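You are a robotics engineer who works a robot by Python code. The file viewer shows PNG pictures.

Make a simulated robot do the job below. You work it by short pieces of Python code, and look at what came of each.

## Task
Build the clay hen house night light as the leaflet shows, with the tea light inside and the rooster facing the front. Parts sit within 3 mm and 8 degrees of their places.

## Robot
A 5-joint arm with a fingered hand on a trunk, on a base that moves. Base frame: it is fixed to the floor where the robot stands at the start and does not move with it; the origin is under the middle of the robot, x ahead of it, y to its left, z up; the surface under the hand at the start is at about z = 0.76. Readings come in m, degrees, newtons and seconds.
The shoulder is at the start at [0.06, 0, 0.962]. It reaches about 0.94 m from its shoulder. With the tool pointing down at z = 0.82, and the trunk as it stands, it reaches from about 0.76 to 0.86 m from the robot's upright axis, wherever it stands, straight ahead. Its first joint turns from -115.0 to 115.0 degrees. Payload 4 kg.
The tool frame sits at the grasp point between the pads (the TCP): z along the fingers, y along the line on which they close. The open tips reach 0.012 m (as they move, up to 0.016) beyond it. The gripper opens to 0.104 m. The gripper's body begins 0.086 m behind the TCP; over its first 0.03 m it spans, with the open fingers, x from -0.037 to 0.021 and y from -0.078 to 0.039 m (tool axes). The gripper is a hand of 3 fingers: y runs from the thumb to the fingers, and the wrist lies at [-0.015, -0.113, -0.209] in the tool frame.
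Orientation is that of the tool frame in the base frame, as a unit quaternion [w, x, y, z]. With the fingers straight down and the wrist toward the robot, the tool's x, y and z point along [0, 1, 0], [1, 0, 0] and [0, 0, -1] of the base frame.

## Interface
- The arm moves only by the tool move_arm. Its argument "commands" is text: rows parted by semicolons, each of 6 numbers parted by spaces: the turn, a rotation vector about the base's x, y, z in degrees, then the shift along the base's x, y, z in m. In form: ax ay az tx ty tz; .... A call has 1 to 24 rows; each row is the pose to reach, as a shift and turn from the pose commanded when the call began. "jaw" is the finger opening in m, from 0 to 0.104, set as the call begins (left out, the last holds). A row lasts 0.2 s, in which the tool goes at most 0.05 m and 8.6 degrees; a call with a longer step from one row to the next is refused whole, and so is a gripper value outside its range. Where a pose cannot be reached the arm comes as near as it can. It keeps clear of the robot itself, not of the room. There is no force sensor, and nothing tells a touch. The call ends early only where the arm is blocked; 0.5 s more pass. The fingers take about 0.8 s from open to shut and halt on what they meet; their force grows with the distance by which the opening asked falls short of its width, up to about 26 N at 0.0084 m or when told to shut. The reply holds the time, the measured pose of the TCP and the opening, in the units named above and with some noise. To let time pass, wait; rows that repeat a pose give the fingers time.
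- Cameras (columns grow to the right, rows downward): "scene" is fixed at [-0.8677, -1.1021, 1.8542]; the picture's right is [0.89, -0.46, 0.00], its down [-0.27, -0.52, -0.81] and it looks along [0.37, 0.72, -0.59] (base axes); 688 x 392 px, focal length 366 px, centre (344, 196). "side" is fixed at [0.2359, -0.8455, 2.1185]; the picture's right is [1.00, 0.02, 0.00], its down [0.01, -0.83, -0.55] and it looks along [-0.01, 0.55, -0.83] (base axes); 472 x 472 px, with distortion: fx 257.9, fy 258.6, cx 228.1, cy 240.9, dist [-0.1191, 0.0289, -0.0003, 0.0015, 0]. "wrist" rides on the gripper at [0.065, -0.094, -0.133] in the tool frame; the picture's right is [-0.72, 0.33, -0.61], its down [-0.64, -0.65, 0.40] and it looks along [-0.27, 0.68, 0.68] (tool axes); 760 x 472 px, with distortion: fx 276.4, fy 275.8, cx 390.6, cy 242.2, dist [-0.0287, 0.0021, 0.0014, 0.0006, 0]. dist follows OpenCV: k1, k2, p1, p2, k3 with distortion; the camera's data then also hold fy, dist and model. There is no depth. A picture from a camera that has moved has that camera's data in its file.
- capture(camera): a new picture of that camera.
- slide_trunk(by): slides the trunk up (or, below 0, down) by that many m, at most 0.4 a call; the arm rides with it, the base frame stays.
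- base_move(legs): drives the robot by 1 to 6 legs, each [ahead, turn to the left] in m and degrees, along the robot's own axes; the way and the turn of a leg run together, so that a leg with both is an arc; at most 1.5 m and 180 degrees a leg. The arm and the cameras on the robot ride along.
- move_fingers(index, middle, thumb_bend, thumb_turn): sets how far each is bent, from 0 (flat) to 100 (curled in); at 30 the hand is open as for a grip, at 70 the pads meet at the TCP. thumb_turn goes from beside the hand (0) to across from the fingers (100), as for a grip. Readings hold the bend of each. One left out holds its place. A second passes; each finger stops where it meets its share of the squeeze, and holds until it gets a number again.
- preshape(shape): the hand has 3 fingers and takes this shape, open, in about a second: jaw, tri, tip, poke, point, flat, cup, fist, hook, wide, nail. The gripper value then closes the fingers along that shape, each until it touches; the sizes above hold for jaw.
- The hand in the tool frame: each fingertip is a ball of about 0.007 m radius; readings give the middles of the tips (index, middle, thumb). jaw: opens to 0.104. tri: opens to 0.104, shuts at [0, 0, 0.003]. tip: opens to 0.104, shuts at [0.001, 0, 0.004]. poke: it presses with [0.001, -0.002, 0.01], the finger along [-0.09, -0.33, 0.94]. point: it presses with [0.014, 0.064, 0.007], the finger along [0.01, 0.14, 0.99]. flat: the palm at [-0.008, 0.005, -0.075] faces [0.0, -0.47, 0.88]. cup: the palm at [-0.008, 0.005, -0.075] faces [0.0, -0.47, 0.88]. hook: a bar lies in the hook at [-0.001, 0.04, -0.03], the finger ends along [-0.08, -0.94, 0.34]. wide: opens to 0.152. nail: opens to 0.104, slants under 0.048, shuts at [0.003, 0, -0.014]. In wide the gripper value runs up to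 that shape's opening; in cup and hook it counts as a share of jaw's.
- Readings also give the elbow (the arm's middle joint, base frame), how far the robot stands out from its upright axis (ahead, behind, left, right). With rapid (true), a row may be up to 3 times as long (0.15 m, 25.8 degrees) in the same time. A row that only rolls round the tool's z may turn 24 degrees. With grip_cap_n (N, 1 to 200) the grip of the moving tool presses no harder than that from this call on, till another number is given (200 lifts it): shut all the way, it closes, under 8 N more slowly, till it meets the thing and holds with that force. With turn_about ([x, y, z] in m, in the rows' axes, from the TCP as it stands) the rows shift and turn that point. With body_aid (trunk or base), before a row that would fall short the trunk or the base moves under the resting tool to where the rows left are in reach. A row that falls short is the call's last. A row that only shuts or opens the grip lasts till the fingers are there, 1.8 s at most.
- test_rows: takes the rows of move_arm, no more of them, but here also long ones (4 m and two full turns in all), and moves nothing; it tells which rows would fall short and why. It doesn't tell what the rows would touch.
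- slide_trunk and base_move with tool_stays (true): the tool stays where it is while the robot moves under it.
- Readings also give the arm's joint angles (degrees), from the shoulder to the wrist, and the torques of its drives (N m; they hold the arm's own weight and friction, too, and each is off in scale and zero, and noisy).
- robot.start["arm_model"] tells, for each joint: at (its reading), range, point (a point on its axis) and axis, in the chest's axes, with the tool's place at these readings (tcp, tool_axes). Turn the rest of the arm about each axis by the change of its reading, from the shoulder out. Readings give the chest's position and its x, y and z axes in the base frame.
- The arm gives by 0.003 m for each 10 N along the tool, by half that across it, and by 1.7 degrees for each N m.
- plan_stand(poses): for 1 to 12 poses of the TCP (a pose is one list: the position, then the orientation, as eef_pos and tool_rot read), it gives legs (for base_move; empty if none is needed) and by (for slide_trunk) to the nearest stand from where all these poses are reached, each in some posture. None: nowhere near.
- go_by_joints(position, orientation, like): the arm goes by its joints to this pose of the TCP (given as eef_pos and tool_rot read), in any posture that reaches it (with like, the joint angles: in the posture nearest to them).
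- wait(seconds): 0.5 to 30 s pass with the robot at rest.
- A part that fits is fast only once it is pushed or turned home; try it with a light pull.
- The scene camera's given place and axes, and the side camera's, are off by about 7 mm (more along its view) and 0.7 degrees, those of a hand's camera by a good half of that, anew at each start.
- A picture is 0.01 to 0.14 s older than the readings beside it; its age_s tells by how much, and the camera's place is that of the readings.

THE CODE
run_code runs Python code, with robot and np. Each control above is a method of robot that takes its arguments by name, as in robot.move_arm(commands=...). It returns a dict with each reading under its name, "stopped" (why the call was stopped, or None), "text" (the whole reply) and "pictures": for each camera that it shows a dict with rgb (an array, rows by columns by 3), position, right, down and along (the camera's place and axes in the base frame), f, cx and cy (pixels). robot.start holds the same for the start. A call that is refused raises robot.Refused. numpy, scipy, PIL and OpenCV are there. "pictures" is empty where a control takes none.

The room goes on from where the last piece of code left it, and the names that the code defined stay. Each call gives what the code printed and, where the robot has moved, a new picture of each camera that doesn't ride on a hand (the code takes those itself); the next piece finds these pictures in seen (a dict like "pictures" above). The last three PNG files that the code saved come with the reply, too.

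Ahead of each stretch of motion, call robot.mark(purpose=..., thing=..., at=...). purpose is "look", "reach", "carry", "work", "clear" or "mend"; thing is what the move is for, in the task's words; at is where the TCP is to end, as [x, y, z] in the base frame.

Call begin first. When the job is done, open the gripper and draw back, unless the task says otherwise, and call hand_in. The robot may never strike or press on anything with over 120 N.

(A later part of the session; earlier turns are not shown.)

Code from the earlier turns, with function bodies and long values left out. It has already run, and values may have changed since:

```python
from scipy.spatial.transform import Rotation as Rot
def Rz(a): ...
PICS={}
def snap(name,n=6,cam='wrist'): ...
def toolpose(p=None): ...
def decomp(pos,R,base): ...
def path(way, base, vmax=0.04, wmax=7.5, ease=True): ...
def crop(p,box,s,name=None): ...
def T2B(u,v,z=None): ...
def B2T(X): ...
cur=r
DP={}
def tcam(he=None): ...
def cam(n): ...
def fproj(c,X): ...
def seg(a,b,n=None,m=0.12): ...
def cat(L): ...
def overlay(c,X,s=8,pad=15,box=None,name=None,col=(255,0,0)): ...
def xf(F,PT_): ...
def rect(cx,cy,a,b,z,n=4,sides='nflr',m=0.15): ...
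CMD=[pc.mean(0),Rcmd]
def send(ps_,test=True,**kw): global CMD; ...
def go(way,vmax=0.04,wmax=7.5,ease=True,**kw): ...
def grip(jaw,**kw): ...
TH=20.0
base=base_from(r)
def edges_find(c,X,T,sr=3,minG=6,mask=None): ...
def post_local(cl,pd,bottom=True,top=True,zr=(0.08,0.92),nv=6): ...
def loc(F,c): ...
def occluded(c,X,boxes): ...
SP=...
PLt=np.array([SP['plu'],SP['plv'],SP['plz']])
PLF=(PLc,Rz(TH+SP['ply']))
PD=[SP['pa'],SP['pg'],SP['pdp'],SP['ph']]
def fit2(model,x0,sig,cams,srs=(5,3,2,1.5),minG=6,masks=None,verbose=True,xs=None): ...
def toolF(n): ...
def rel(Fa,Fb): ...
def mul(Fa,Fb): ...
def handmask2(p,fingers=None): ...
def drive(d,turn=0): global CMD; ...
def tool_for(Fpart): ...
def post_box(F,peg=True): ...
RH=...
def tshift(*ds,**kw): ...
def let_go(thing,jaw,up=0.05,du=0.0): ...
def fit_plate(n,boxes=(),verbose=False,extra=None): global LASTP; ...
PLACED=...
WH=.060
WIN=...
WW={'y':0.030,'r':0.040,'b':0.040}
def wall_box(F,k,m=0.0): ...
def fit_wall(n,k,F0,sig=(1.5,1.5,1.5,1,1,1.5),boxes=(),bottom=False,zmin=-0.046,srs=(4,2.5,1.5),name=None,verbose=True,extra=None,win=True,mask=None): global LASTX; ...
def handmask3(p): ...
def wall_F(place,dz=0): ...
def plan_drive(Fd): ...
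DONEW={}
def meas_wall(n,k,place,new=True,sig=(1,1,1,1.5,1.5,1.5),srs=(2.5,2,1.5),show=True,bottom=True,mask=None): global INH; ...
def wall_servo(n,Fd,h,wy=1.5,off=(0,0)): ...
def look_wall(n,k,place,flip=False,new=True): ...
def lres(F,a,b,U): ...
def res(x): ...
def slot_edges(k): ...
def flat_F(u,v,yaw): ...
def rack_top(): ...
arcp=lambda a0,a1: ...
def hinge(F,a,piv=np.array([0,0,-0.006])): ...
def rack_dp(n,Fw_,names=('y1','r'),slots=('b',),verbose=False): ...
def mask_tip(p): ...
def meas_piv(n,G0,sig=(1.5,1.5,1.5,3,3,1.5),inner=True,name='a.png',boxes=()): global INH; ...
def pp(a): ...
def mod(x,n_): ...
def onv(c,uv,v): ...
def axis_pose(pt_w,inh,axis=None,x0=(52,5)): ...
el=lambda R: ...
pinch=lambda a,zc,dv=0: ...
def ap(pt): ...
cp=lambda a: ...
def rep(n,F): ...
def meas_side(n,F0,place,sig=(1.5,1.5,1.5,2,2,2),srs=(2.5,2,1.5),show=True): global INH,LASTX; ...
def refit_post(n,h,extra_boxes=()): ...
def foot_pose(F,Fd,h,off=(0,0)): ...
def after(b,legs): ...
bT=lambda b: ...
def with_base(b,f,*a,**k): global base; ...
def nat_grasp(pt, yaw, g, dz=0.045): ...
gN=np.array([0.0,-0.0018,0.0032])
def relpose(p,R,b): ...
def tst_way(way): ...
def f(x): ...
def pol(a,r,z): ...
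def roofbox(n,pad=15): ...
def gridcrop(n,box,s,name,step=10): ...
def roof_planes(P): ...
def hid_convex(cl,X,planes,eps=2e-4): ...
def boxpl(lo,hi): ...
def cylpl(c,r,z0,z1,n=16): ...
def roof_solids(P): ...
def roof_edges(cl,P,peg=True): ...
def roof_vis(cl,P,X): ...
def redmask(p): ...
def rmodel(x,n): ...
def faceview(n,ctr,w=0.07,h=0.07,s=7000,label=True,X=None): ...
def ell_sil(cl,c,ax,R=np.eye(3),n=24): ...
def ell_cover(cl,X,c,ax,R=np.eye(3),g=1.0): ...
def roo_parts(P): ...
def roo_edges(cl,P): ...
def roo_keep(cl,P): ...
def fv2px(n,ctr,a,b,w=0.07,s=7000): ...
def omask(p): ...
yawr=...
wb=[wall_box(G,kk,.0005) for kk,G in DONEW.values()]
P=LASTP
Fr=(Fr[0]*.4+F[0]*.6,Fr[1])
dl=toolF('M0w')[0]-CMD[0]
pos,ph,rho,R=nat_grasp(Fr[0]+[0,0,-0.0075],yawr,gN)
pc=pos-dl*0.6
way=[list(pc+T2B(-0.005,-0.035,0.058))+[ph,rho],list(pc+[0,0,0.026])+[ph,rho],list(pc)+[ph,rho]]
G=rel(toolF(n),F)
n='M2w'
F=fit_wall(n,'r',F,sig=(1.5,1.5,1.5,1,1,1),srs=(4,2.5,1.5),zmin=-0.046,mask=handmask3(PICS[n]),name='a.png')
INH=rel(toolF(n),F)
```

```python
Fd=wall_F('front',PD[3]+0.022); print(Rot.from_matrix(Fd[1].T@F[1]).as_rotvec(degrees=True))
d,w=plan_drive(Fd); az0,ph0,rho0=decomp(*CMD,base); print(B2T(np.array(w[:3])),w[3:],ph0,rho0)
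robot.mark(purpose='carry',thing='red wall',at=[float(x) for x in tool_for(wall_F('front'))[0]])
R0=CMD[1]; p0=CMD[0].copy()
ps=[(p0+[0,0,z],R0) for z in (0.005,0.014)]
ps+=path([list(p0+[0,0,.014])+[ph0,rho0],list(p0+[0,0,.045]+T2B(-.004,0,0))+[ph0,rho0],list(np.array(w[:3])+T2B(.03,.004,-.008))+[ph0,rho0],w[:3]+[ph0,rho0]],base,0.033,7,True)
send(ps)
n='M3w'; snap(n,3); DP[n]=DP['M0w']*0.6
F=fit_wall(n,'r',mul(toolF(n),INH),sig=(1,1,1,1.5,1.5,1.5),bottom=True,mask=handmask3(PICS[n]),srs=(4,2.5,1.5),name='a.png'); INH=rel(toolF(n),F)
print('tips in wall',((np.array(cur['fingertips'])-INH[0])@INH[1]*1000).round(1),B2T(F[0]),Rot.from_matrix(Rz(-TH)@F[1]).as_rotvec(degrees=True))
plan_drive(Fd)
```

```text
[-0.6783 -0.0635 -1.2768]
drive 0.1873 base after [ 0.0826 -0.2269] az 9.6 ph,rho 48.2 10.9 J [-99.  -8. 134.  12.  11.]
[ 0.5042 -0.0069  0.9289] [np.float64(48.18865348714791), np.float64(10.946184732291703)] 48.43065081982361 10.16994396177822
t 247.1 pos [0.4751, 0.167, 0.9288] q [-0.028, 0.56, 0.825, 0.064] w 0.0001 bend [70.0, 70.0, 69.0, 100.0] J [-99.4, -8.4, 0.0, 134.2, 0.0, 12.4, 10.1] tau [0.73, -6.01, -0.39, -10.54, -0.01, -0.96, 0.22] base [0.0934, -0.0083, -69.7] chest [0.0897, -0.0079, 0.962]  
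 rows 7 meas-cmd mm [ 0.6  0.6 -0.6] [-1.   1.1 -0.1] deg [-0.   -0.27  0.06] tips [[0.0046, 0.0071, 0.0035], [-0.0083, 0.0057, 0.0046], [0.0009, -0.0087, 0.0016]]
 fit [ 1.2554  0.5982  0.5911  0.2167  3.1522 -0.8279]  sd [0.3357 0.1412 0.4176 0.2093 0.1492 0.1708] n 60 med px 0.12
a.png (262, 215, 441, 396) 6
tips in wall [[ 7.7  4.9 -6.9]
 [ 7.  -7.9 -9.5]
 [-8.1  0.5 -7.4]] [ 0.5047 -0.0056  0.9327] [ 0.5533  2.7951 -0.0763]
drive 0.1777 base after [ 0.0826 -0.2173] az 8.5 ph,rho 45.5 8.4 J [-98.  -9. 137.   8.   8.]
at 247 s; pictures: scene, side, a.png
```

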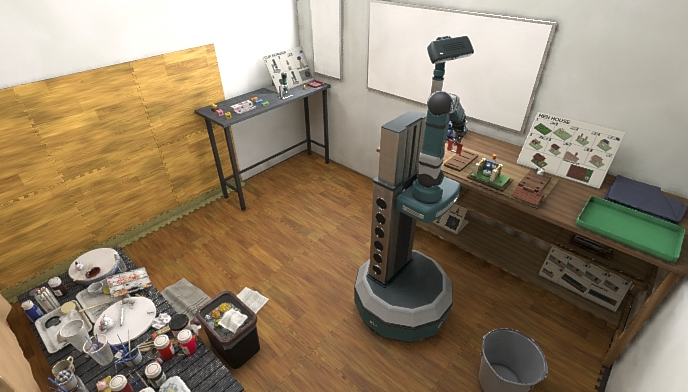

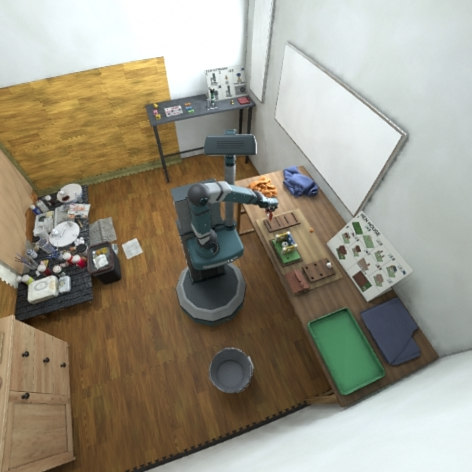

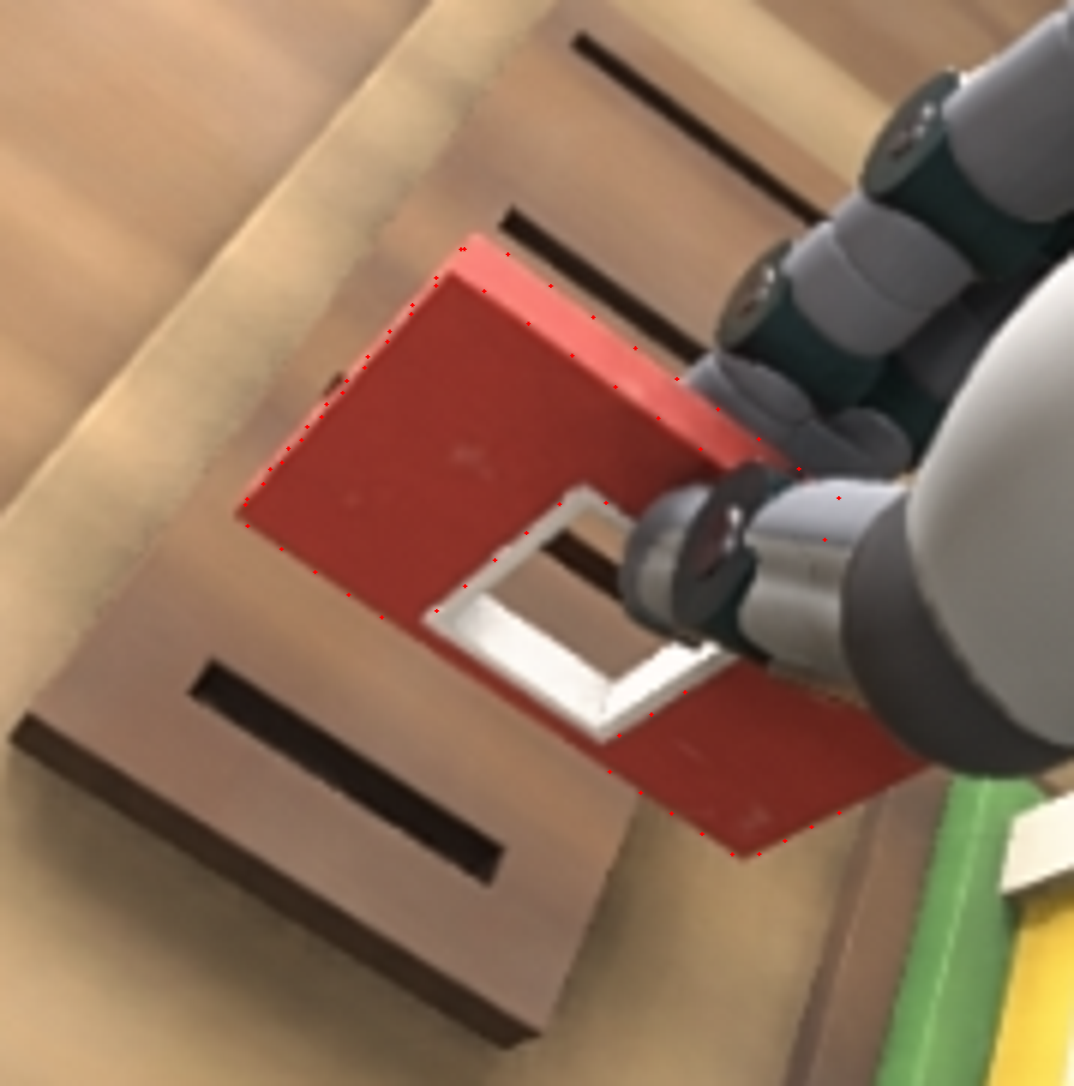

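```python
drive(0.176,0)
F,Fd=meas_wall('M4w','r','front',srs=(4,2.5,1.5))
print('tips in wall',((np.array(cur['fingertips'])-INH[0])@INH[1]*1000).round(1))
w=wall_servo('M4w',Fd,0.004); print(B2T((np.array(w[:3])-CMD[0])*1000),w[3:],decomp(*CMD,base))
crop(PICS['M4w'],(0,0,760,472),1.8,'b.png')
```

```text
t 248.6 pos [0.5339, 0.0052, 0.9291] q [-0.028, 0.559, 0.826, 0.062] w 0.0 bend [70.0, 70.0, 69.0, 100.0] J [-99.5, -8.3, 0.0, 134.1, 0.0, 12.5, 10.2] tau [1.25, -5.97, -0.21, -10.35, 0.05, -1.04, 0.09] base [0.1493, -0.1735, -69.9] chest [0.1504, -0.1687, 0.9613]  
base [ 0.0836 -0.21  ] -89.87 cmd [ 0.5031 -0.1772  0.9283] off plane [0.03 0.01 0.01]
 fit [ 0.0968 -0.0803 -0.477  -0.3032 -0.2201 -1.3867]  sd [0.3502 0.1359 0.4395 0.212  0.1673 0.1827] n 61 med px 0.2
M4w DP [-1.  -0.3 -0.1  0.   0.1  0. ] turn (wall axes) [ 0.31  2.89 -1.51] top [ 1.4  16.82 81.82]
  foot corner 1 off mm (across, along, over post top) [-0.56 17.17 20.64]
  foot corner -1 off mm (across, along, over post top) [-2.68 17.2  20.26]
a.png (253, 230, 436, 412) 6
tips in wall [[ 7.4  5.2 -6.4]
 [ 8.1 -9.9 -8.4]
 [-7.   0.8 -8.1]]
 rest of turn [-1.62 -0.22 -0.57] joints [-98.  -8. 138.   6.   7.]
[ -1.4453 -15.2474 -16.4608] [np.float64(45.62686094622745), np.float64(6.514489963400897)] (np.float64(29.740878637263975), np.float64(48.37587564968427), np.float64(10.166496880281755))
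at 249 s; pictures: scene, side, a.png, b.png
```

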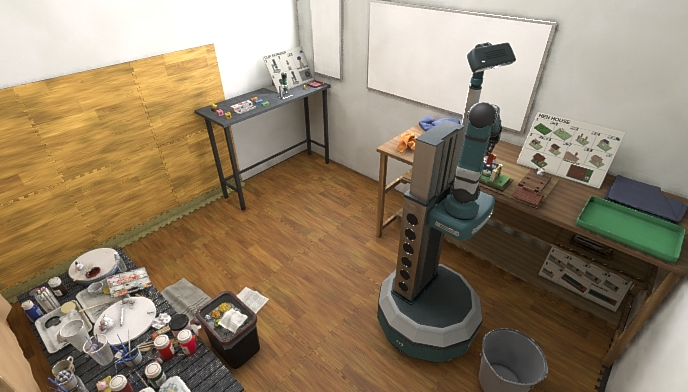

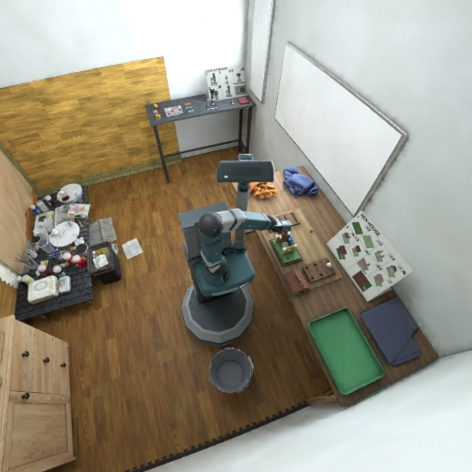

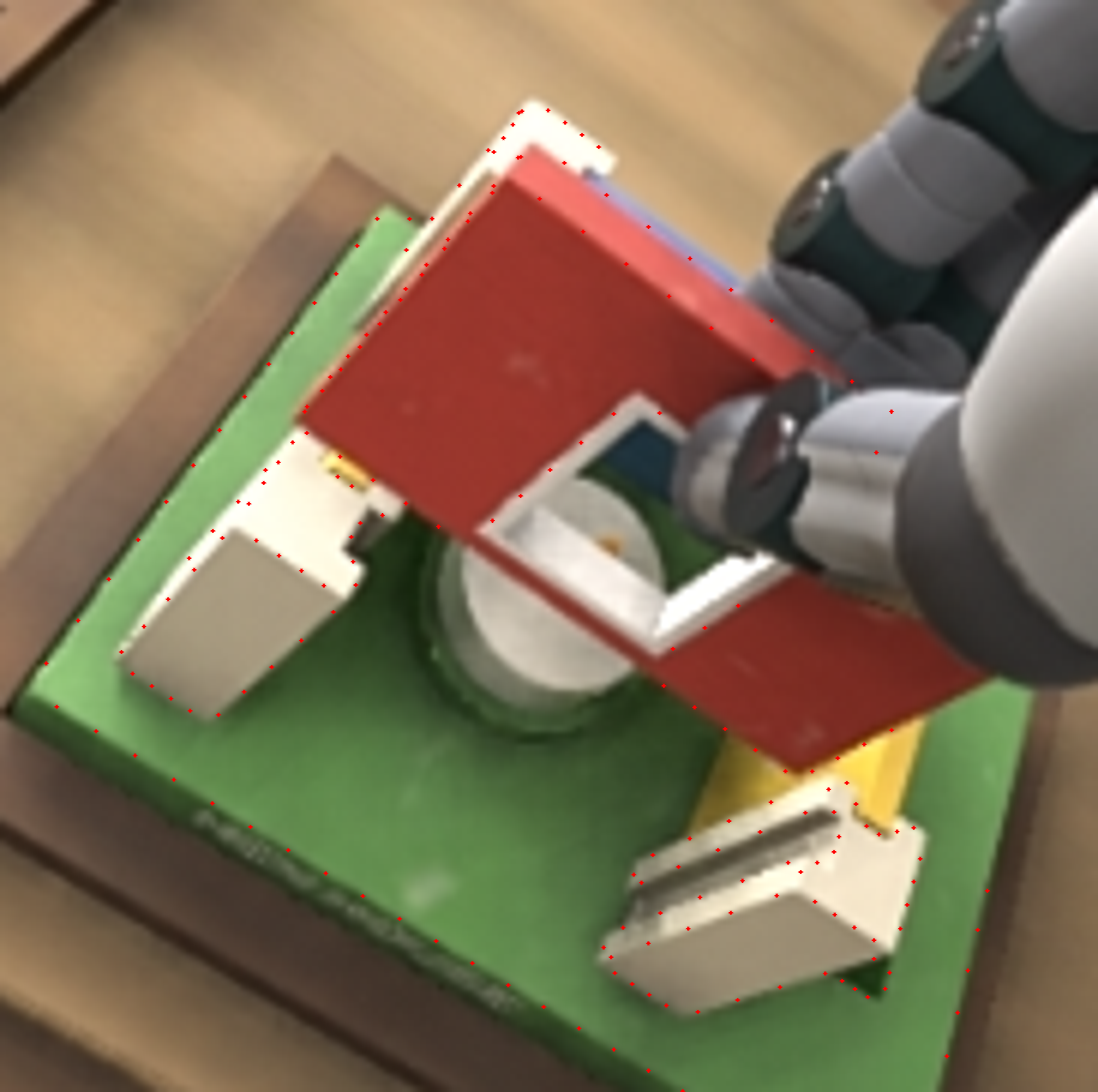

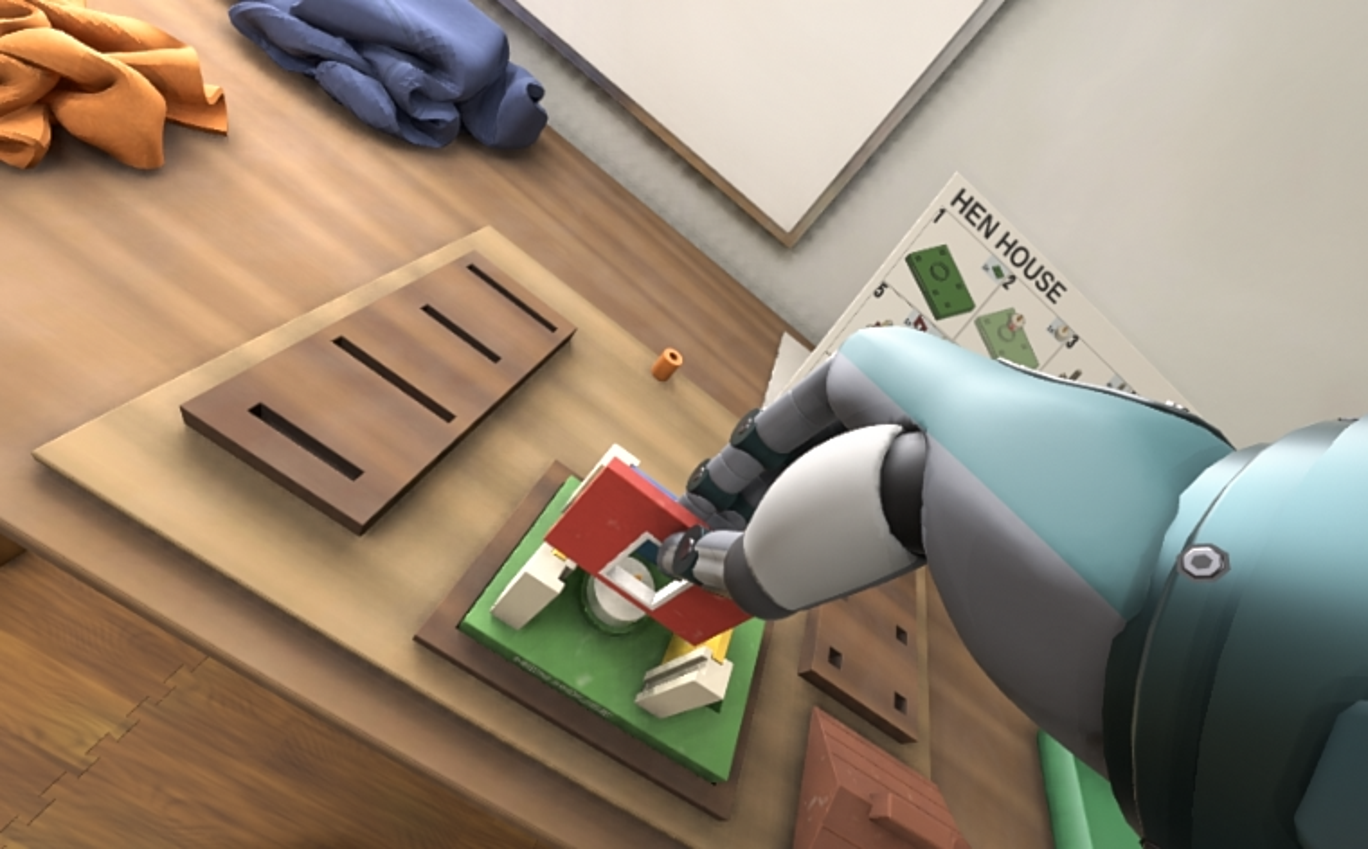

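```python
Fg=mul(toolF('M4w'),INH)
for h in ('FL','FR'): refit_post('M4w',h,[wall_box(Fg,'r',.002)])
w=wall_servo('M4w',Fd,0.004,wy=1.3)
go([list(np.array(w[:3])+[0,0,0.008])+w[3:],w],vmax=0.018)
F,Fd=meas_wall('M5w','r','front',srs=(3,2,1.5))
print('tips in wall',((np.array(cur['fingertips'])-INH[0])@INH[1]*1000).round(1))
```

```text
FL foot [-36.18  45.8   -0.06] top [-36.17  45.81  61.39] [-0.    0.01  1.03]
FR foot [-36.04 -47.04  -0.02] top [-36.   -46.73  61.43] [-0.29  0.04  0.28]
 rest of turn [-1.51 -0.2  -0.71] joints [-98.  -8. 138.   6.   7.]
t 249.4 pos [0.5364, -0.0087, 0.9125] q [-0.002, 0.552, 0.831, 0.072] w 0.0 bend [70.0, 70.0, 69.0, 100.0] J [-97.9, -8.1, 0.0, 137.9, 0.0, 6.2, 6.9] tau [0.99, -6.26, -0.65, -10.32, -0.03, -0.97, 0.16] base [0.1492, -0.1733, -69.9] chest [0.1493, -0.1685, 0.9617]  
 rows 2 meas-cmd mm [ 0.6  1.  -0.1] [-0.9  0.7  0.6] deg [-0.01  0.22  0.01] tips [[0.0046, 0.0071, 0.0035], [-0.0107, 0.0067, 0.0038], [0.001, -0.0077, 0.003]]
 fit [-1.3265  0.2178  1.3283  0.1334 -0.3661 -0.2171]  sd [0.3353 0.1954 0.3821 0.2667 0.1592 0.2113] n 61 med px 0.18
M5w DP [-0.3 -0.4 -0.4 -0.1  0.1  0.1] turn (wall axes) [-1.46 -0.32 -0.87] top [-2.27  2.93 67.43]
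  foot corner 1 off mm (across, along, over post top) [-1.34  1.39  4.98]
  foot corner -1 off mm (across, along, over post top) [-2.56  1.43  7.01]
a.png (252, 229, 436, 413) 6
tips in wall [[  8.6   4.6  -7.8]
 [  9.3 -10.5  -9.8]
 [ -5.9   0.2  -9.4]]
at 249 s; pictures: scene, side, a.png
```

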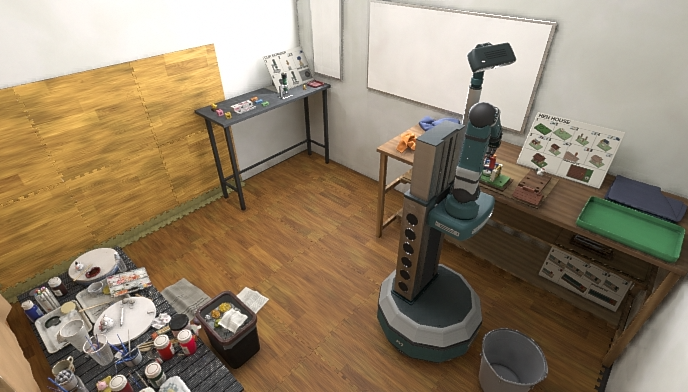

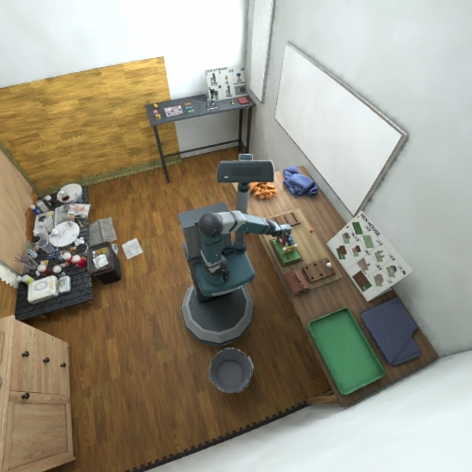

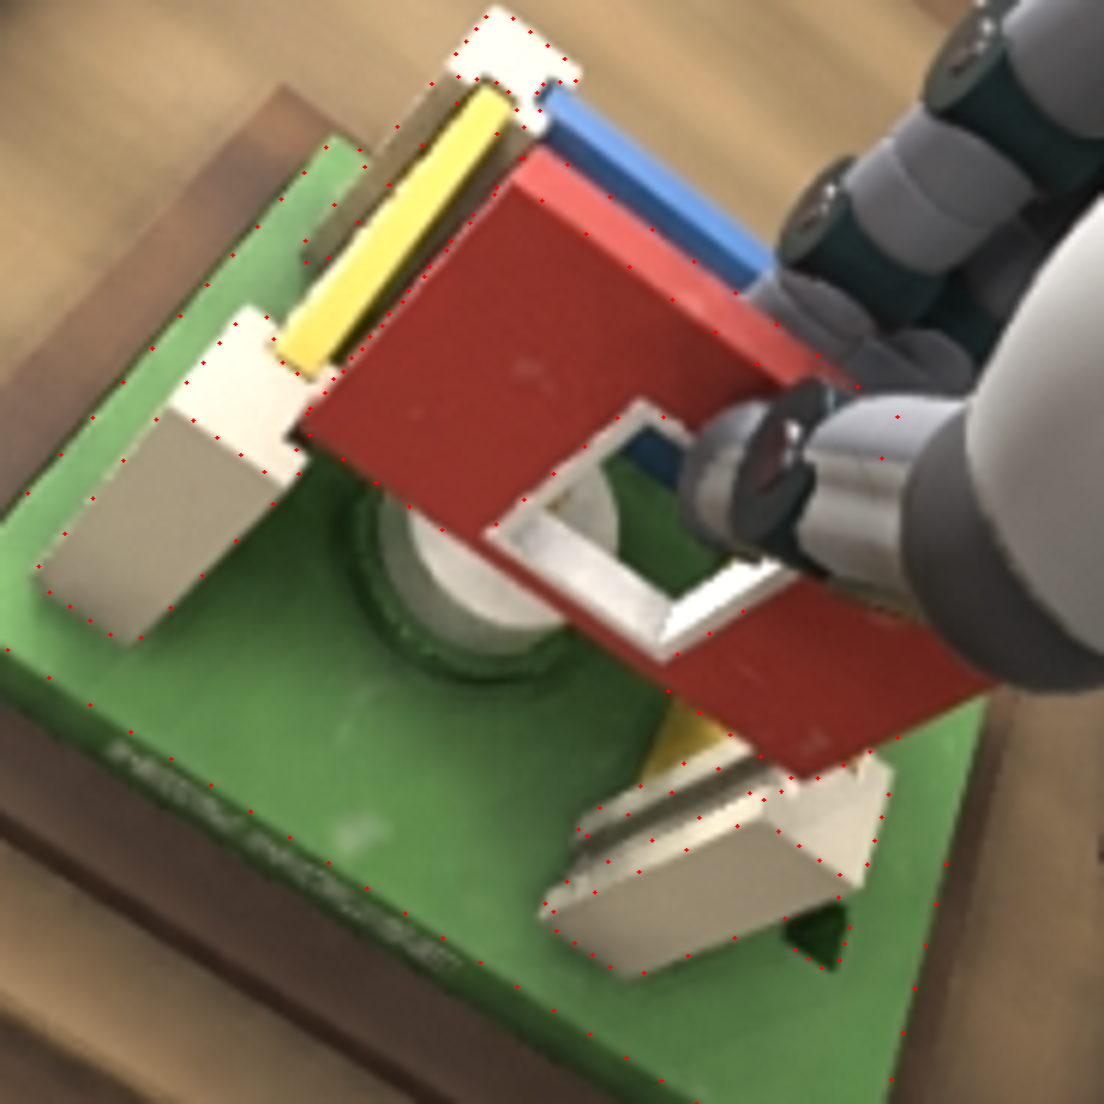

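```python
def tipmid():
    t=((np.array(cur['fingertips'])-INH[0])@INH[1]*1000); return ((t[0,0]+t[1,0])/2+t[2,0])/2
def depth_fix(n,want=0.8,k=0.7):
    # slide the wall along the line of sight till the fingertips sit as they should
    global INH
    tc=tcam(); ctr=INH[0]+INH[1]@[0,0,-0.04]; d=ctr-tc['position']; d/=np.linalg.norm(d); e=(tipmid()-want)/1000*k
    INH=(INH[0]+d*e/(d@INH[1][:,0]),INH[1])
def wall_rep(n,k,Fd):
    F=mul(toolF(n),INH); G=rel(Fd,F); w=WW[k]
    for s in(1,-1): print('  foot corner',s,((G[0]+G[1]@[0,s*w,-WH]-[0,s*w,PD[3]-WH])*1000).round(2))
depth_fix('M5w'); wall_rep('M5w','r',Fd)
w=wall_servo('M5w',Fd,0.003,wy=1.5); print(B2T((np.array(w[:3])-CMD[0])*1000),w[3:])
go([w])
F,Fd=meas_wall('M6w','r','front',srs=(2.5,2,1.5),sig=(.6,.6,.6,1,1,1))
print('tips in wall',((np.array(cur['fingertips'])-INH[0])@INH[1]*1000).round(1))
```

```text
foot corner 1 [-0.86  1.17  4.29]
  foot corner -1 [-2.07  1.21  6.32]
 rest of turn [-1.8  -0.23 -0.63] joints [-98.  -8. 138.   5.   6.]
[ 1.5519 -0.8551 -2.3116] [np.float64(45.75987732576759), np.float64(6.201217273723662)]
t 249.9 pos [0.5404, -0.0087, 0.9098] q [0.001, 0.551, 0.831, 0.074] w 0.0 bend [70.0, 70.0, 69.0, 100.0] J [-97.7, -7.4, 0.0, 138.0, 0.0, 5.1, 6.5] tau [0.63, -6.84, -0.4, -9.86, 0.03, -1.08, 0.22] base [0.1492, -0.1733, -69.9] chest [0.1497, -0.1683, 0.9617]  
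 rows 1 meas-cmd mm [ 3.8  1.3 -0.2] [1.3 0.9 0.3] deg [ 0.11 -0.09 -0.15] tips [[0.0046, 0.0071, 0.0035], [-0.0107, 0.0067, 0.0038], [0.001, -0.0077, 0.003]]
 fit [-0.3543  0.0915  0.5175 -0.0035  0.1961 -0.0028]  sd [0.2912 0.1734 0.3262 0.236  0.1508 0.2019] n 60 med px 0.16
M6w DP [ 1.1  1.1 -1.1  0.1  0.   0.1] turn (wall axes) [-1.62 -0.49 -0.78] top [ 4.35  2.15 64.15]
  foot corner 1 off mm (across, along, over post top) [5.4  0.43 1.6 ]
  foot corner -1 off mm (across, along, over post top) [4.29 0.47 3.86]
a.png (252, 229, 435, 413) 6
tips in wall [[  8.4   4.6  -7.6]
 [  9.1 -10.5  -9.6]
 [ -6.1   0.2  -9.3]]
at 250 s; pictures: scene, side, a.png
```

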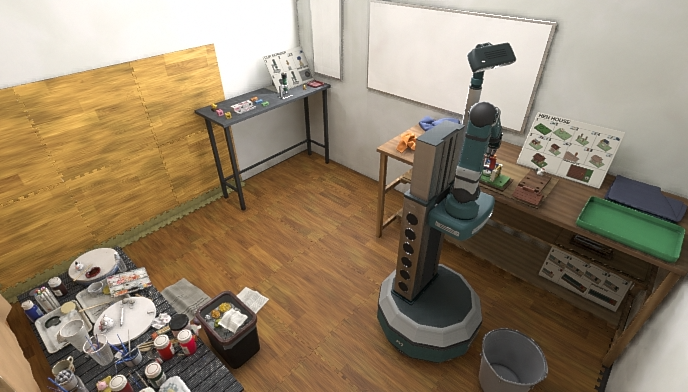

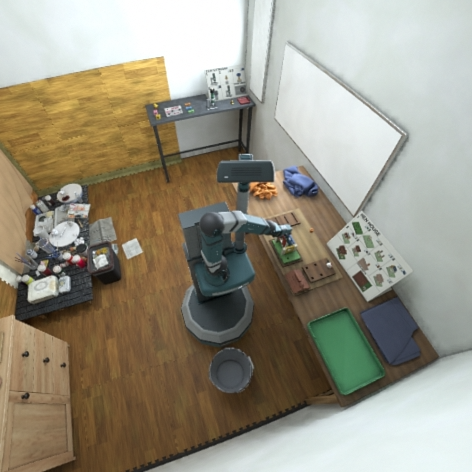

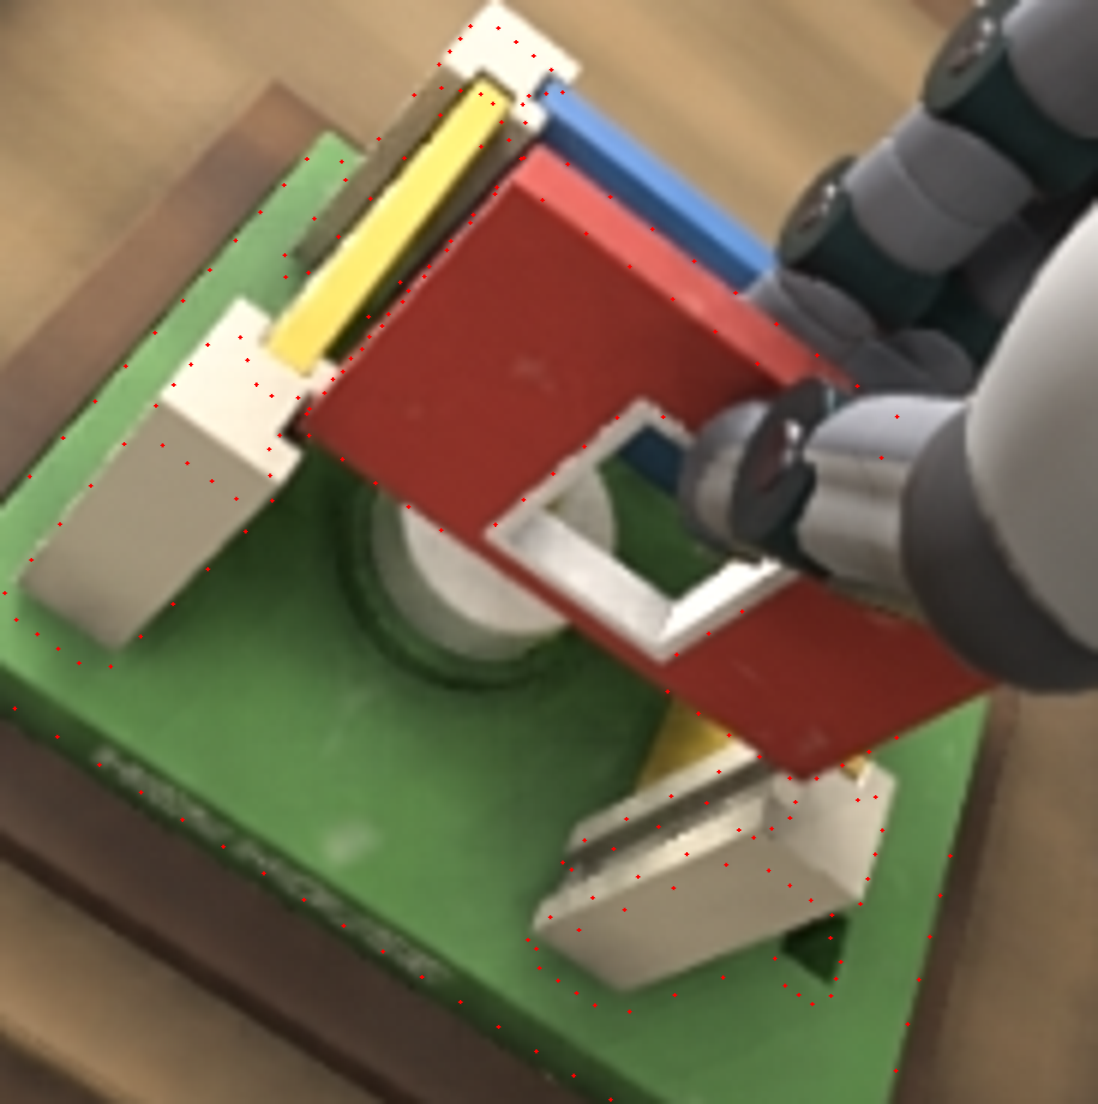

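```python
def fit_dp_multi(n,X,T,m,starts,sig=(1.5,.15),verbose=False):
    DP[n]=np.zeros(6); c=cam(n); t=toolpose(PICS[n])[0]
    def mod(x,n_):
        R=Rot.from_rotvec(np.radians(x[3:])).as_matrix(); return (X-t-x[:3]/1000)@R+t,T@R
    best=None
    for s0 in starts:
        x=fit2(mod,np.zeros(6),[sig[0]]*3+[sig[1]]*3,{n:c},(3,2,1.5),8,{n:m},False,xs=np.r_[s0,0,0,0])
        Xm,Tm=mod(x,n); e=edges_find(c,Xm,Tm,1.5,8,m); r=((fproj(c,Xm)-e[0])*e[1]).sum(1)[e[2]]; sc=np.exp(-.5*(r/.35)**2).sum()
        if best is None or sc>best[0]: best=(sc,x,e[2].sum())
    DP[n]=best[1]
    if verbose: print(' plate fit',best[1].round(2),'score',round(best[0],1),'of',best[2])
def fit_plate(n,boxes=(),verbose=True,extra=None):
    global LASTP
    DP[n]=np.zeros(6); c=cam(n); S=SP; w,l,r=S['pw'],S['pl'],S['pr']
    L=[seg((w,l,0),(w,-r,0),24,.03),seg((-w,l,0),(-w,-r,0),24,.03),seg((-w,l,0),(w,l,0),14,.04),seg((-w,-r,0),(w,-r,0),14,.04),rect(*RH[:2],RH[2],RH[2],0,3,m=.25)]
    L=[xf(PLF,cat(L))]+[xf(F,post_local(loc(F,c),PD,nv=5)) for F in PLACED.values()]
    if extra is not None: L.append(extra)
    X,T=cat(L)
    bx=list(boxes)+[(PLF,(-.022,-.022,0),(.022,.022,.017))]+[(F,(-.005,-.005,0),(.005,.005,.06)) for F in PLACED.values()]
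    keep=~occluded(c,X,bx); low=X[:,2]<PLt[2]+1e-4; keep&=~(low&occluded(c,X,[post_box(F,False) for F in PLACED.values()]))
    X,T=X[keep],T[keep]; m=handmask2(PICS[n],True); t=toolpose(PICS[n])[0]
    st=[np.zeros(3),(np.array(PICS[n]['reading']['eef_pos'])-t)*1000]+[np.array(v,float) for v in([2,0,0],[-2,0,0],[0,2,0],[0,-2,0],[0,0,2],[0,0,-2])]
    if np.linalg.norm(CMD[0]-t)<.006: st.append((CMD[0]-t)*1000)
    fit_dp_multi(n,X,T,m,st,verbose=verbose)
    uv=fproj(cam(n),X).astype(int); LASTP=X[m[np.clip(uv[:,1],0,471),np.clip(uv[:,0],0,759)]==0]
F,Fd=meas_wall('M6w','r','front',new=False,srs=(2.5,2,1.5),sig=(.6,.6,.6,1,1,1))
print('tips in wall',((np.array(cur['fingertips'])-INH[0])@INH[1]*1000).round(1))
depth_fix('M6w',k=.5); wall_rep('M6w','r',Fd)
```

```text
plate fit [-2.64 -0.49 -1.67  0.07 -0.11  0.23] score 117.6 of 155
 fit [-0.2038 -0.0645  0.2323  0.0862 -0.0467  0.0622]  sd [0.2832 0.1731 0.3171 0.2342 0.1503 0.1993] n 60 med px 0.16
M6w DP [-2.6 -0.5 -1.7  0.1 -0.1  0.2] turn (wall axes) [-1.6  -0.67 -0.58] top [ 0.06  2.01 63.77]
  foot corner 1 off mm (across, along, over post top) [1.17 0.31 1.23]
  foot corner -1 off mm (across, along, over post top) [0.35 0.35 3.46]
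a.png (252, 229, 436, 413) 6
tips in wall [[  8.6   4.6  -7.9]
 [  9.3 -10.5  -9.8]
 [ -5.9   0.2  -9.5]]
  foot corner 1 [1.54 0.15 0.72]
  foot corner -1 [0.72 0.18 2.94]
at 250 s; pictures: a.png
```

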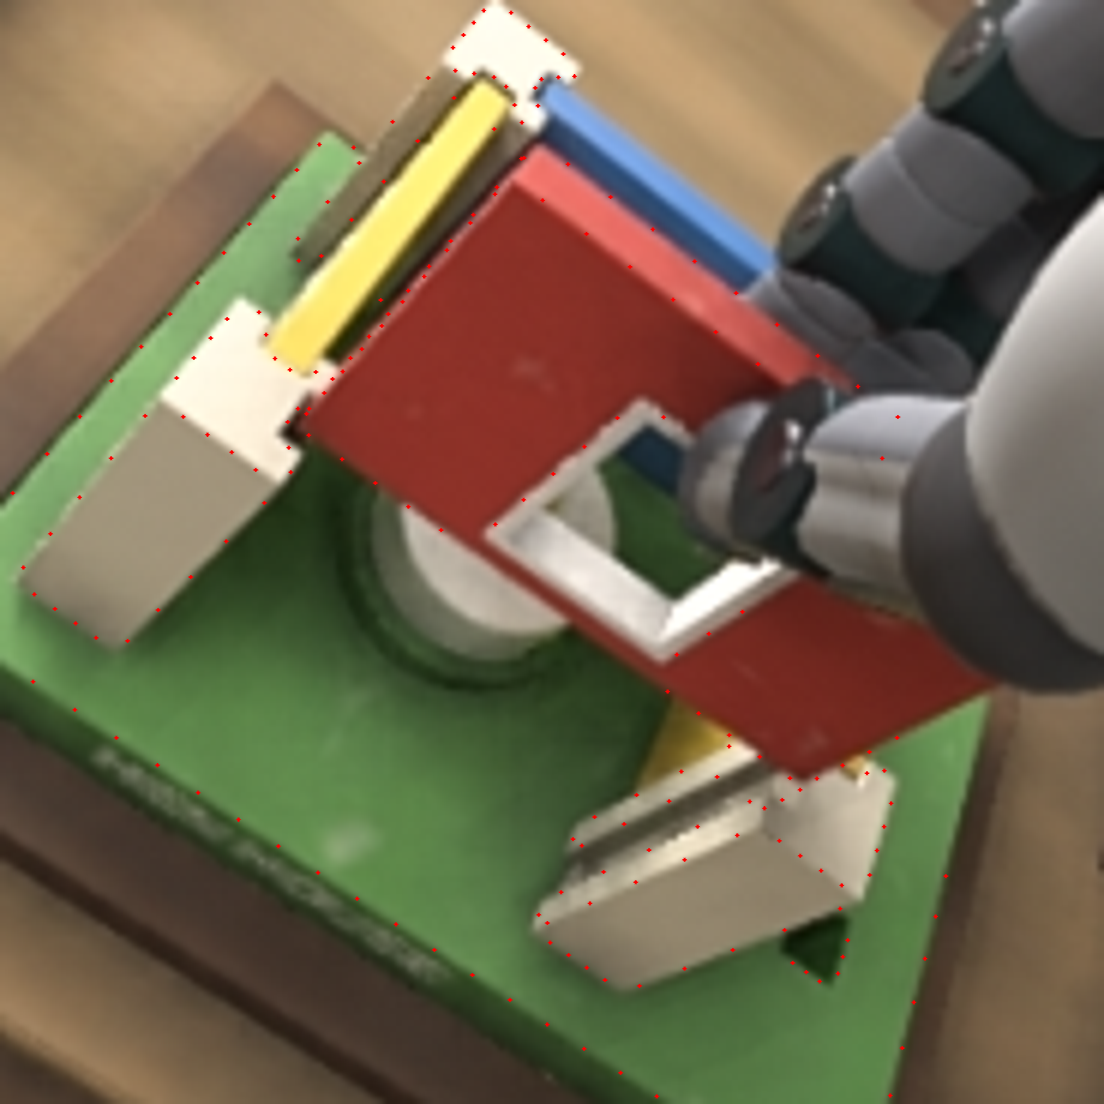

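```python
tshift([-0.9,-0.4,0.2],[-0.9,-0.4,-2],[-0.9,-0.5,-6],[-0.9,-0.5,-9])
F,Fd=meas_wall('M7w','r','front',srs=(2.5,2,1.5),sig=(.6,.6,.6,1,1,1))
print('tips in wall',((np.array(cur['fingertips'])-INH[0])@INH[1]*1000).round(1))
```

```text
t 250.9 pos [0.5394, -0.0093, 0.901] q [0.002, 0.551, 0.831, 0.075] w 0.0 bend [70.0, 70.0, 69.0, 100.0] J [-97.6, -6.7, 0.0, 138.9, 0.0, 3.4, 6.4] tau [0.71, -6.07, -0.35, -9.41, -0.03, -1.24, 0.15] base [0.1492, -0.1733, -69.9] chest [0.1495, -0.1684, 0.9617]  
 rows 4 meas-cmd mm [ 2.2  0.9 -0.3] [1.  1.1 0.5] deg [ 0.2  -0.22 -0.1 ] tips [[0.0046, 0.0071, 0.0035], [-0.0107, 0.0067, 0.0038], [0.001, -0.0077, 0.003]]
 plate fit [-0.88 -0.64 -0.5  -0.09  0.11  0.08] score 117.5 of 150
 fit [-0.2626  0.0218  0.3332 -0.0311 -0.0564 -0.0918]  sd [0.2911 0.1799 0.3302 0.2616 0.1616 0.2396] n 58 med px 0.17
M7w DP [-0.9 -0.6 -0.5 -0.1  0.1  0.1] turn (wall axes) [-1.68 -0.6  -0.81] top [-0.7   0.85 55.61]
  foot corner 1 off mm (across, along, over post top) [ 0.49 -0.93 -6.97]
  foot corner -1 off mm (across, along, over post top) [-0.65 -0.89 -4.64]
a.png (252, 229, 436, 413) 6
tips in wall [[  8.5   4.7  -7.7]
 [  9.2 -10.5  -9.7]
 [ -6.    0.2  -9.3]]
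at 251 s; pictures: scene, side, a.png
```

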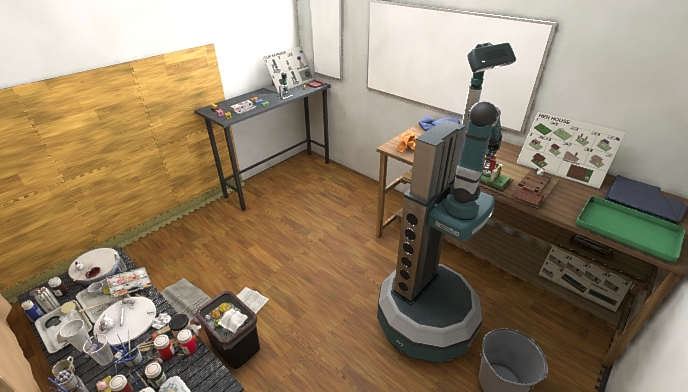

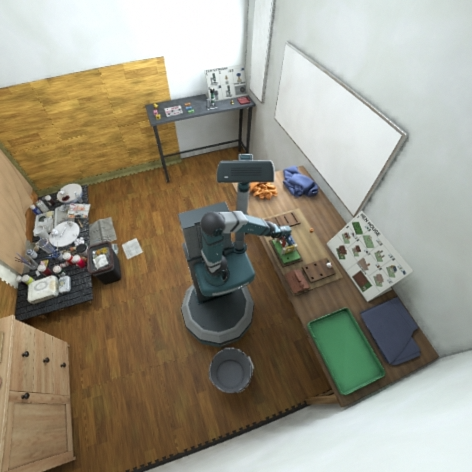

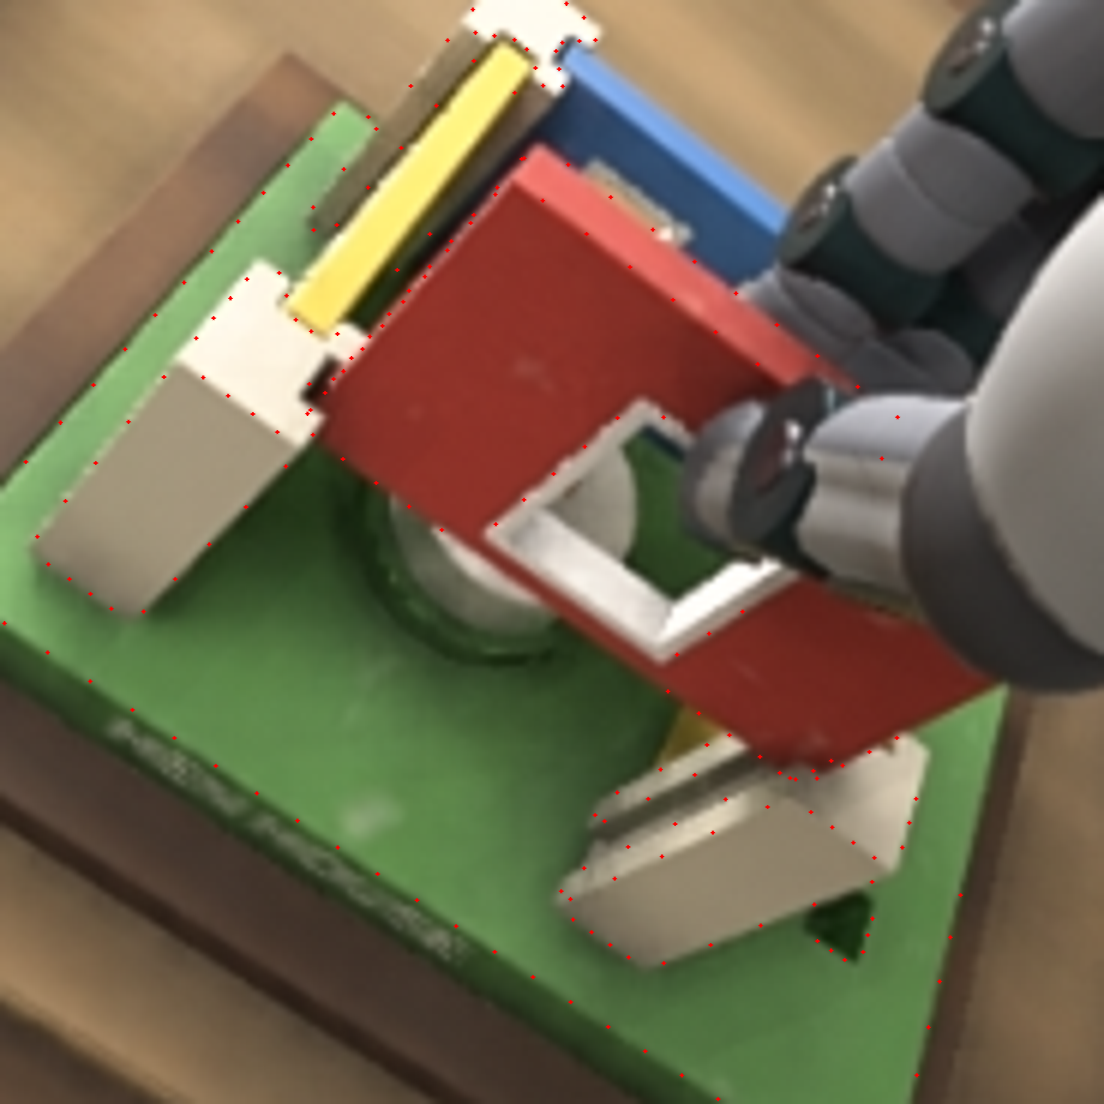

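```python
tshift([0.1,0.1,-8],[0.1,0.1,-22],[0.1,0.1,-36],[0.1,0.1,-47],[0.1,0.1,-53.3])
F,Fd=meas_wall('M8w','r','front',srs=(2.5,2,1.5),sig=(.6,.6,.6,1,1,1))
print('tips in wall',((np.array(cur['fingertips'])-INH[0])@INH[1]*1000).round(1))
```

```text
t 252.4 pos [0.5391, -0.0112, 0.8474] q [0.002, 0.551, 0.831, 0.075] w 0.0 bend [70.0, 70.0, 69.0, 100.0] J [-97.6, 0.9, 0.0, 142.2, 0.0, -7.5, 6.4] tau [0.03, -7.52, -0.63, -8.7, 0.0, -1.23, 0.2] base [0.1492, -0.1733, -69.9] chest [0.1494, -0.1684, 0.9617]  
 rows 5 meas-cmd mm [ 1.3 -0.5 -0.5] [ 0.7 -0.9  0.2] deg [ 0.07 -0.14 -0.1 ] tips [[0.0046, 0.0071, 0.0035], [-0.0107, 0.0067, 0.0038], [0.001, -0.0077, 0.003]]
 plate fit [-0.16  0.09 -0.42  0.06 -0.12  0.09] score 84.9 of 123
 fit [ 0.2816 -0.2183 -0.2057  0.934   0.3379  0.165 ]  sd [0.3811 0.1898 0.3959 0.2936 0.1755 0.2589] n 34 med px 0.12
M8w DP [-0.2  0.1 -0.4  0.1 -0.1  0.1] turn (wall axes) [-0.72 -0.76 -0.64] top [-0.84  0.09  2.04]
  foot corner 1 off mm (across, along, over post top) [  0.4   -0.67 -59.89]
  foot corner -1 off mm (across, along, over post top) [ -0.5   -0.66 -58.9 ]
a.png (258, 229, 436, 412) 6
tips in wall [[  8.3   4.8  -7.6]
 [  9.  -10.4  -9.3]
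 [ -6.2   0.4  -9.1]]
at 252 s; pictures: scene, side, a.png
```

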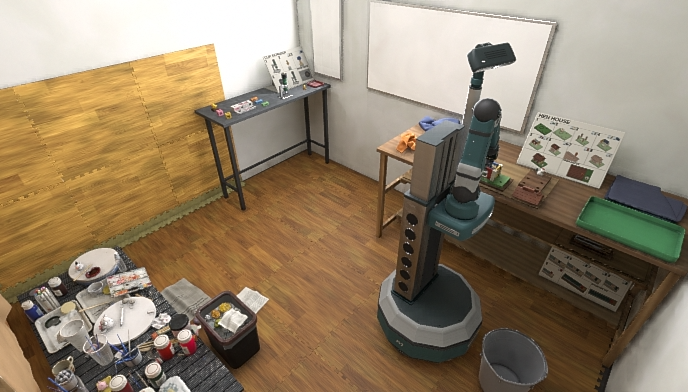

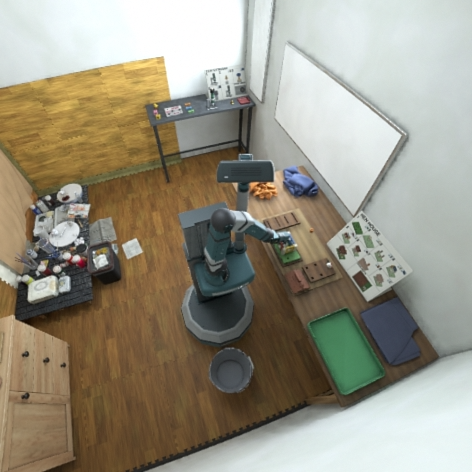

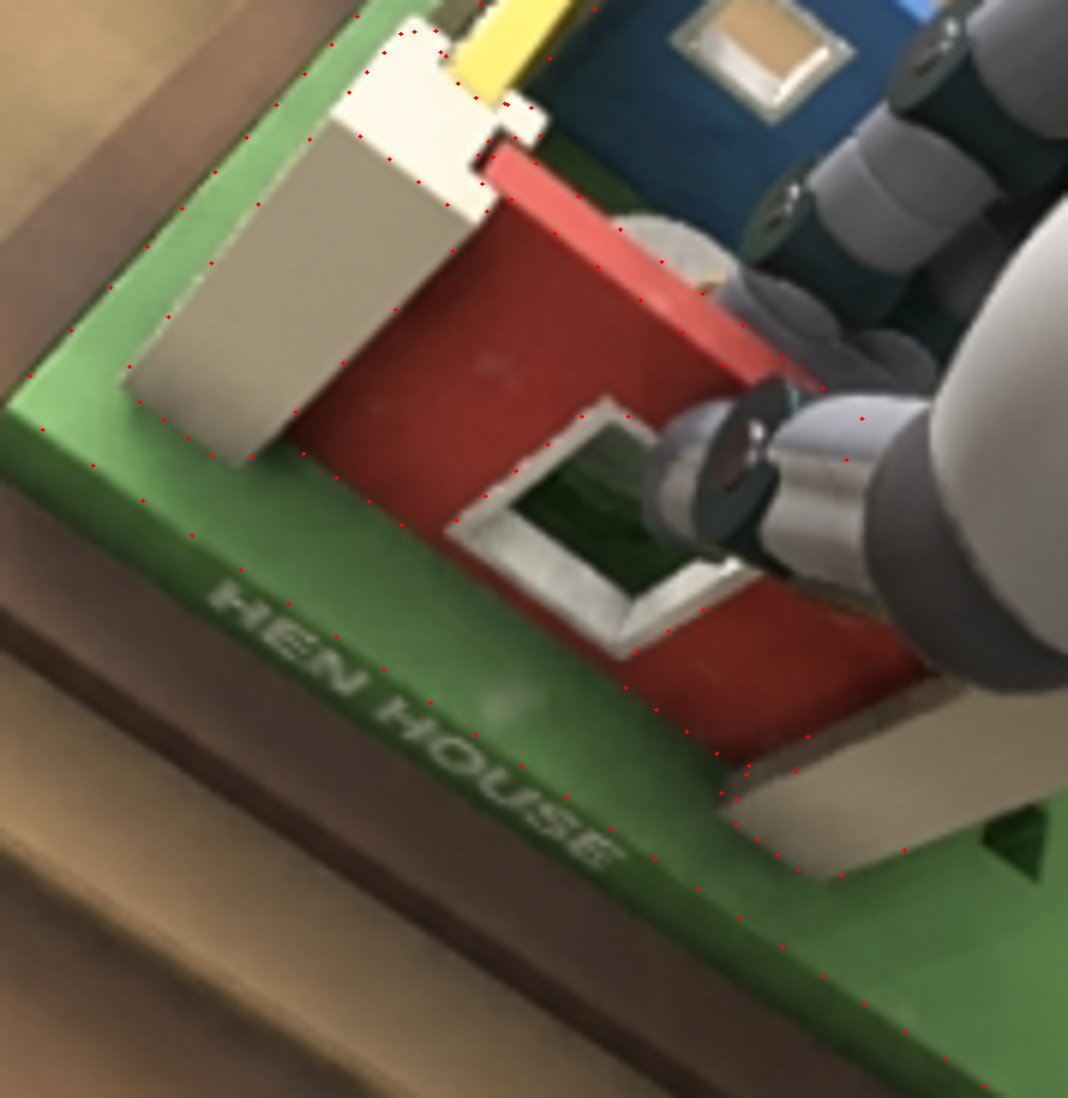

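```python
tshift([0,0,-1.2])
let_go('red wall',0.022,up=0.05,du=0.0)
look_wall('M9w','r','front')
crop(PICS['M9w'],(200,200,520,472),4,'b.png')
```

```text
t 252.7 pos [0.5391, -0.0108, 0.846] q [0.002, 0.551, 0.831, 0.075] w 0.0 bend [70.0, 70.0, 69.0, 100.0] J [-97.6, 1.1, 0.0, 142.2, 0.0, -7.7, 6.4] tau [0.02, -7.59, -0.46, -7.49, 0.06, -0.69, 0.15] base [0.1492, -0.1733, -69.9] chest [0.1495, -0.1685, 0.9618]  
 rows 1 meas-cmd mm [ 3.2 -0.  -0.1] [ 0.7 -0.5 -0. ] deg [ 0.16 -0.15 -0.16] tips [[0.0046, 0.0071, 0.0035], [-0.0107, 0.0067, 0.0038], [0.001, -0.0077, 0.003]]
t 253.9 pos [0.5391, -0.0113, 0.8458] q [0.001, 0.552, 0.831, 0.074] w 0.0213 bend [62.0, 62.0, 62.0, 100.0] J [-97.6, 1.2, 0.0, 142.2, 0.0, -7.8, 6.4] tau [0.46, -7.75, -0.19, -8.35, 0.04, -1.05, 0.22] base [0.1492, -0.1733, -69.9] chest [0.1494, -0.1684, 0.9617]  
 rows 1 meas-cmd mm [2.5 1.1 0.2] [ 0.7 -1.  -0.2] deg [ 0.14 -0.21 -0.15] tips [[0.0063, 0.0179, 0.004], [-0.0102, 0.0183, 0.003], [0.0002, -0.0187, 0.0033]]
t 255.1 pos [0.5405, -0.0102, 0.8949] q [0.002, 0.552, 0.831, 0.073] w 0.0213 bend [62.0, 62.0, 62.0, 100.0] J [-97.6, -6.0, 0.0, 139.2, 0.0, 2.4, 6.4] tau [0.02, -5.89, -0.21, -10.2, 0.0, -0.94, 0.2] base [0.1492, -0.1733, -69.9] chest [0.1494, -0.1685, 0.9617]  
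 rows 4 meas-cmd mm [ 2.6  0.9 -1.7] [ 2.1  0.1 -1.1] deg [ 0.08 -0.16 -0.08] tips [[0.0063, 0.0179, 0.004], [-0.0102, 0.0183, 0.003], [0.0002, -0.0187, 0.0033]]
 plate fit [-1.19 -0.7   0.2   0.04 -0.02  0.12] score 112.1 of 156
 fit [ 0.702   0.4316  0.4849 -0.37    0.3709 -0.7678]  sd [0.4874 0.2437 0.6879 0.3752 0.1987 0.2622] n 47 med px 0.09
front off mm [0.81 0.17 0.48] turn [-0.22  0.48 -0.77] DP [-1.2 -0.7  0.2  0.  -0.   0.1]
a.png (234, 210, 424, 436) 5
at 255 s; pictures: scene, side, a.png, b.png
```

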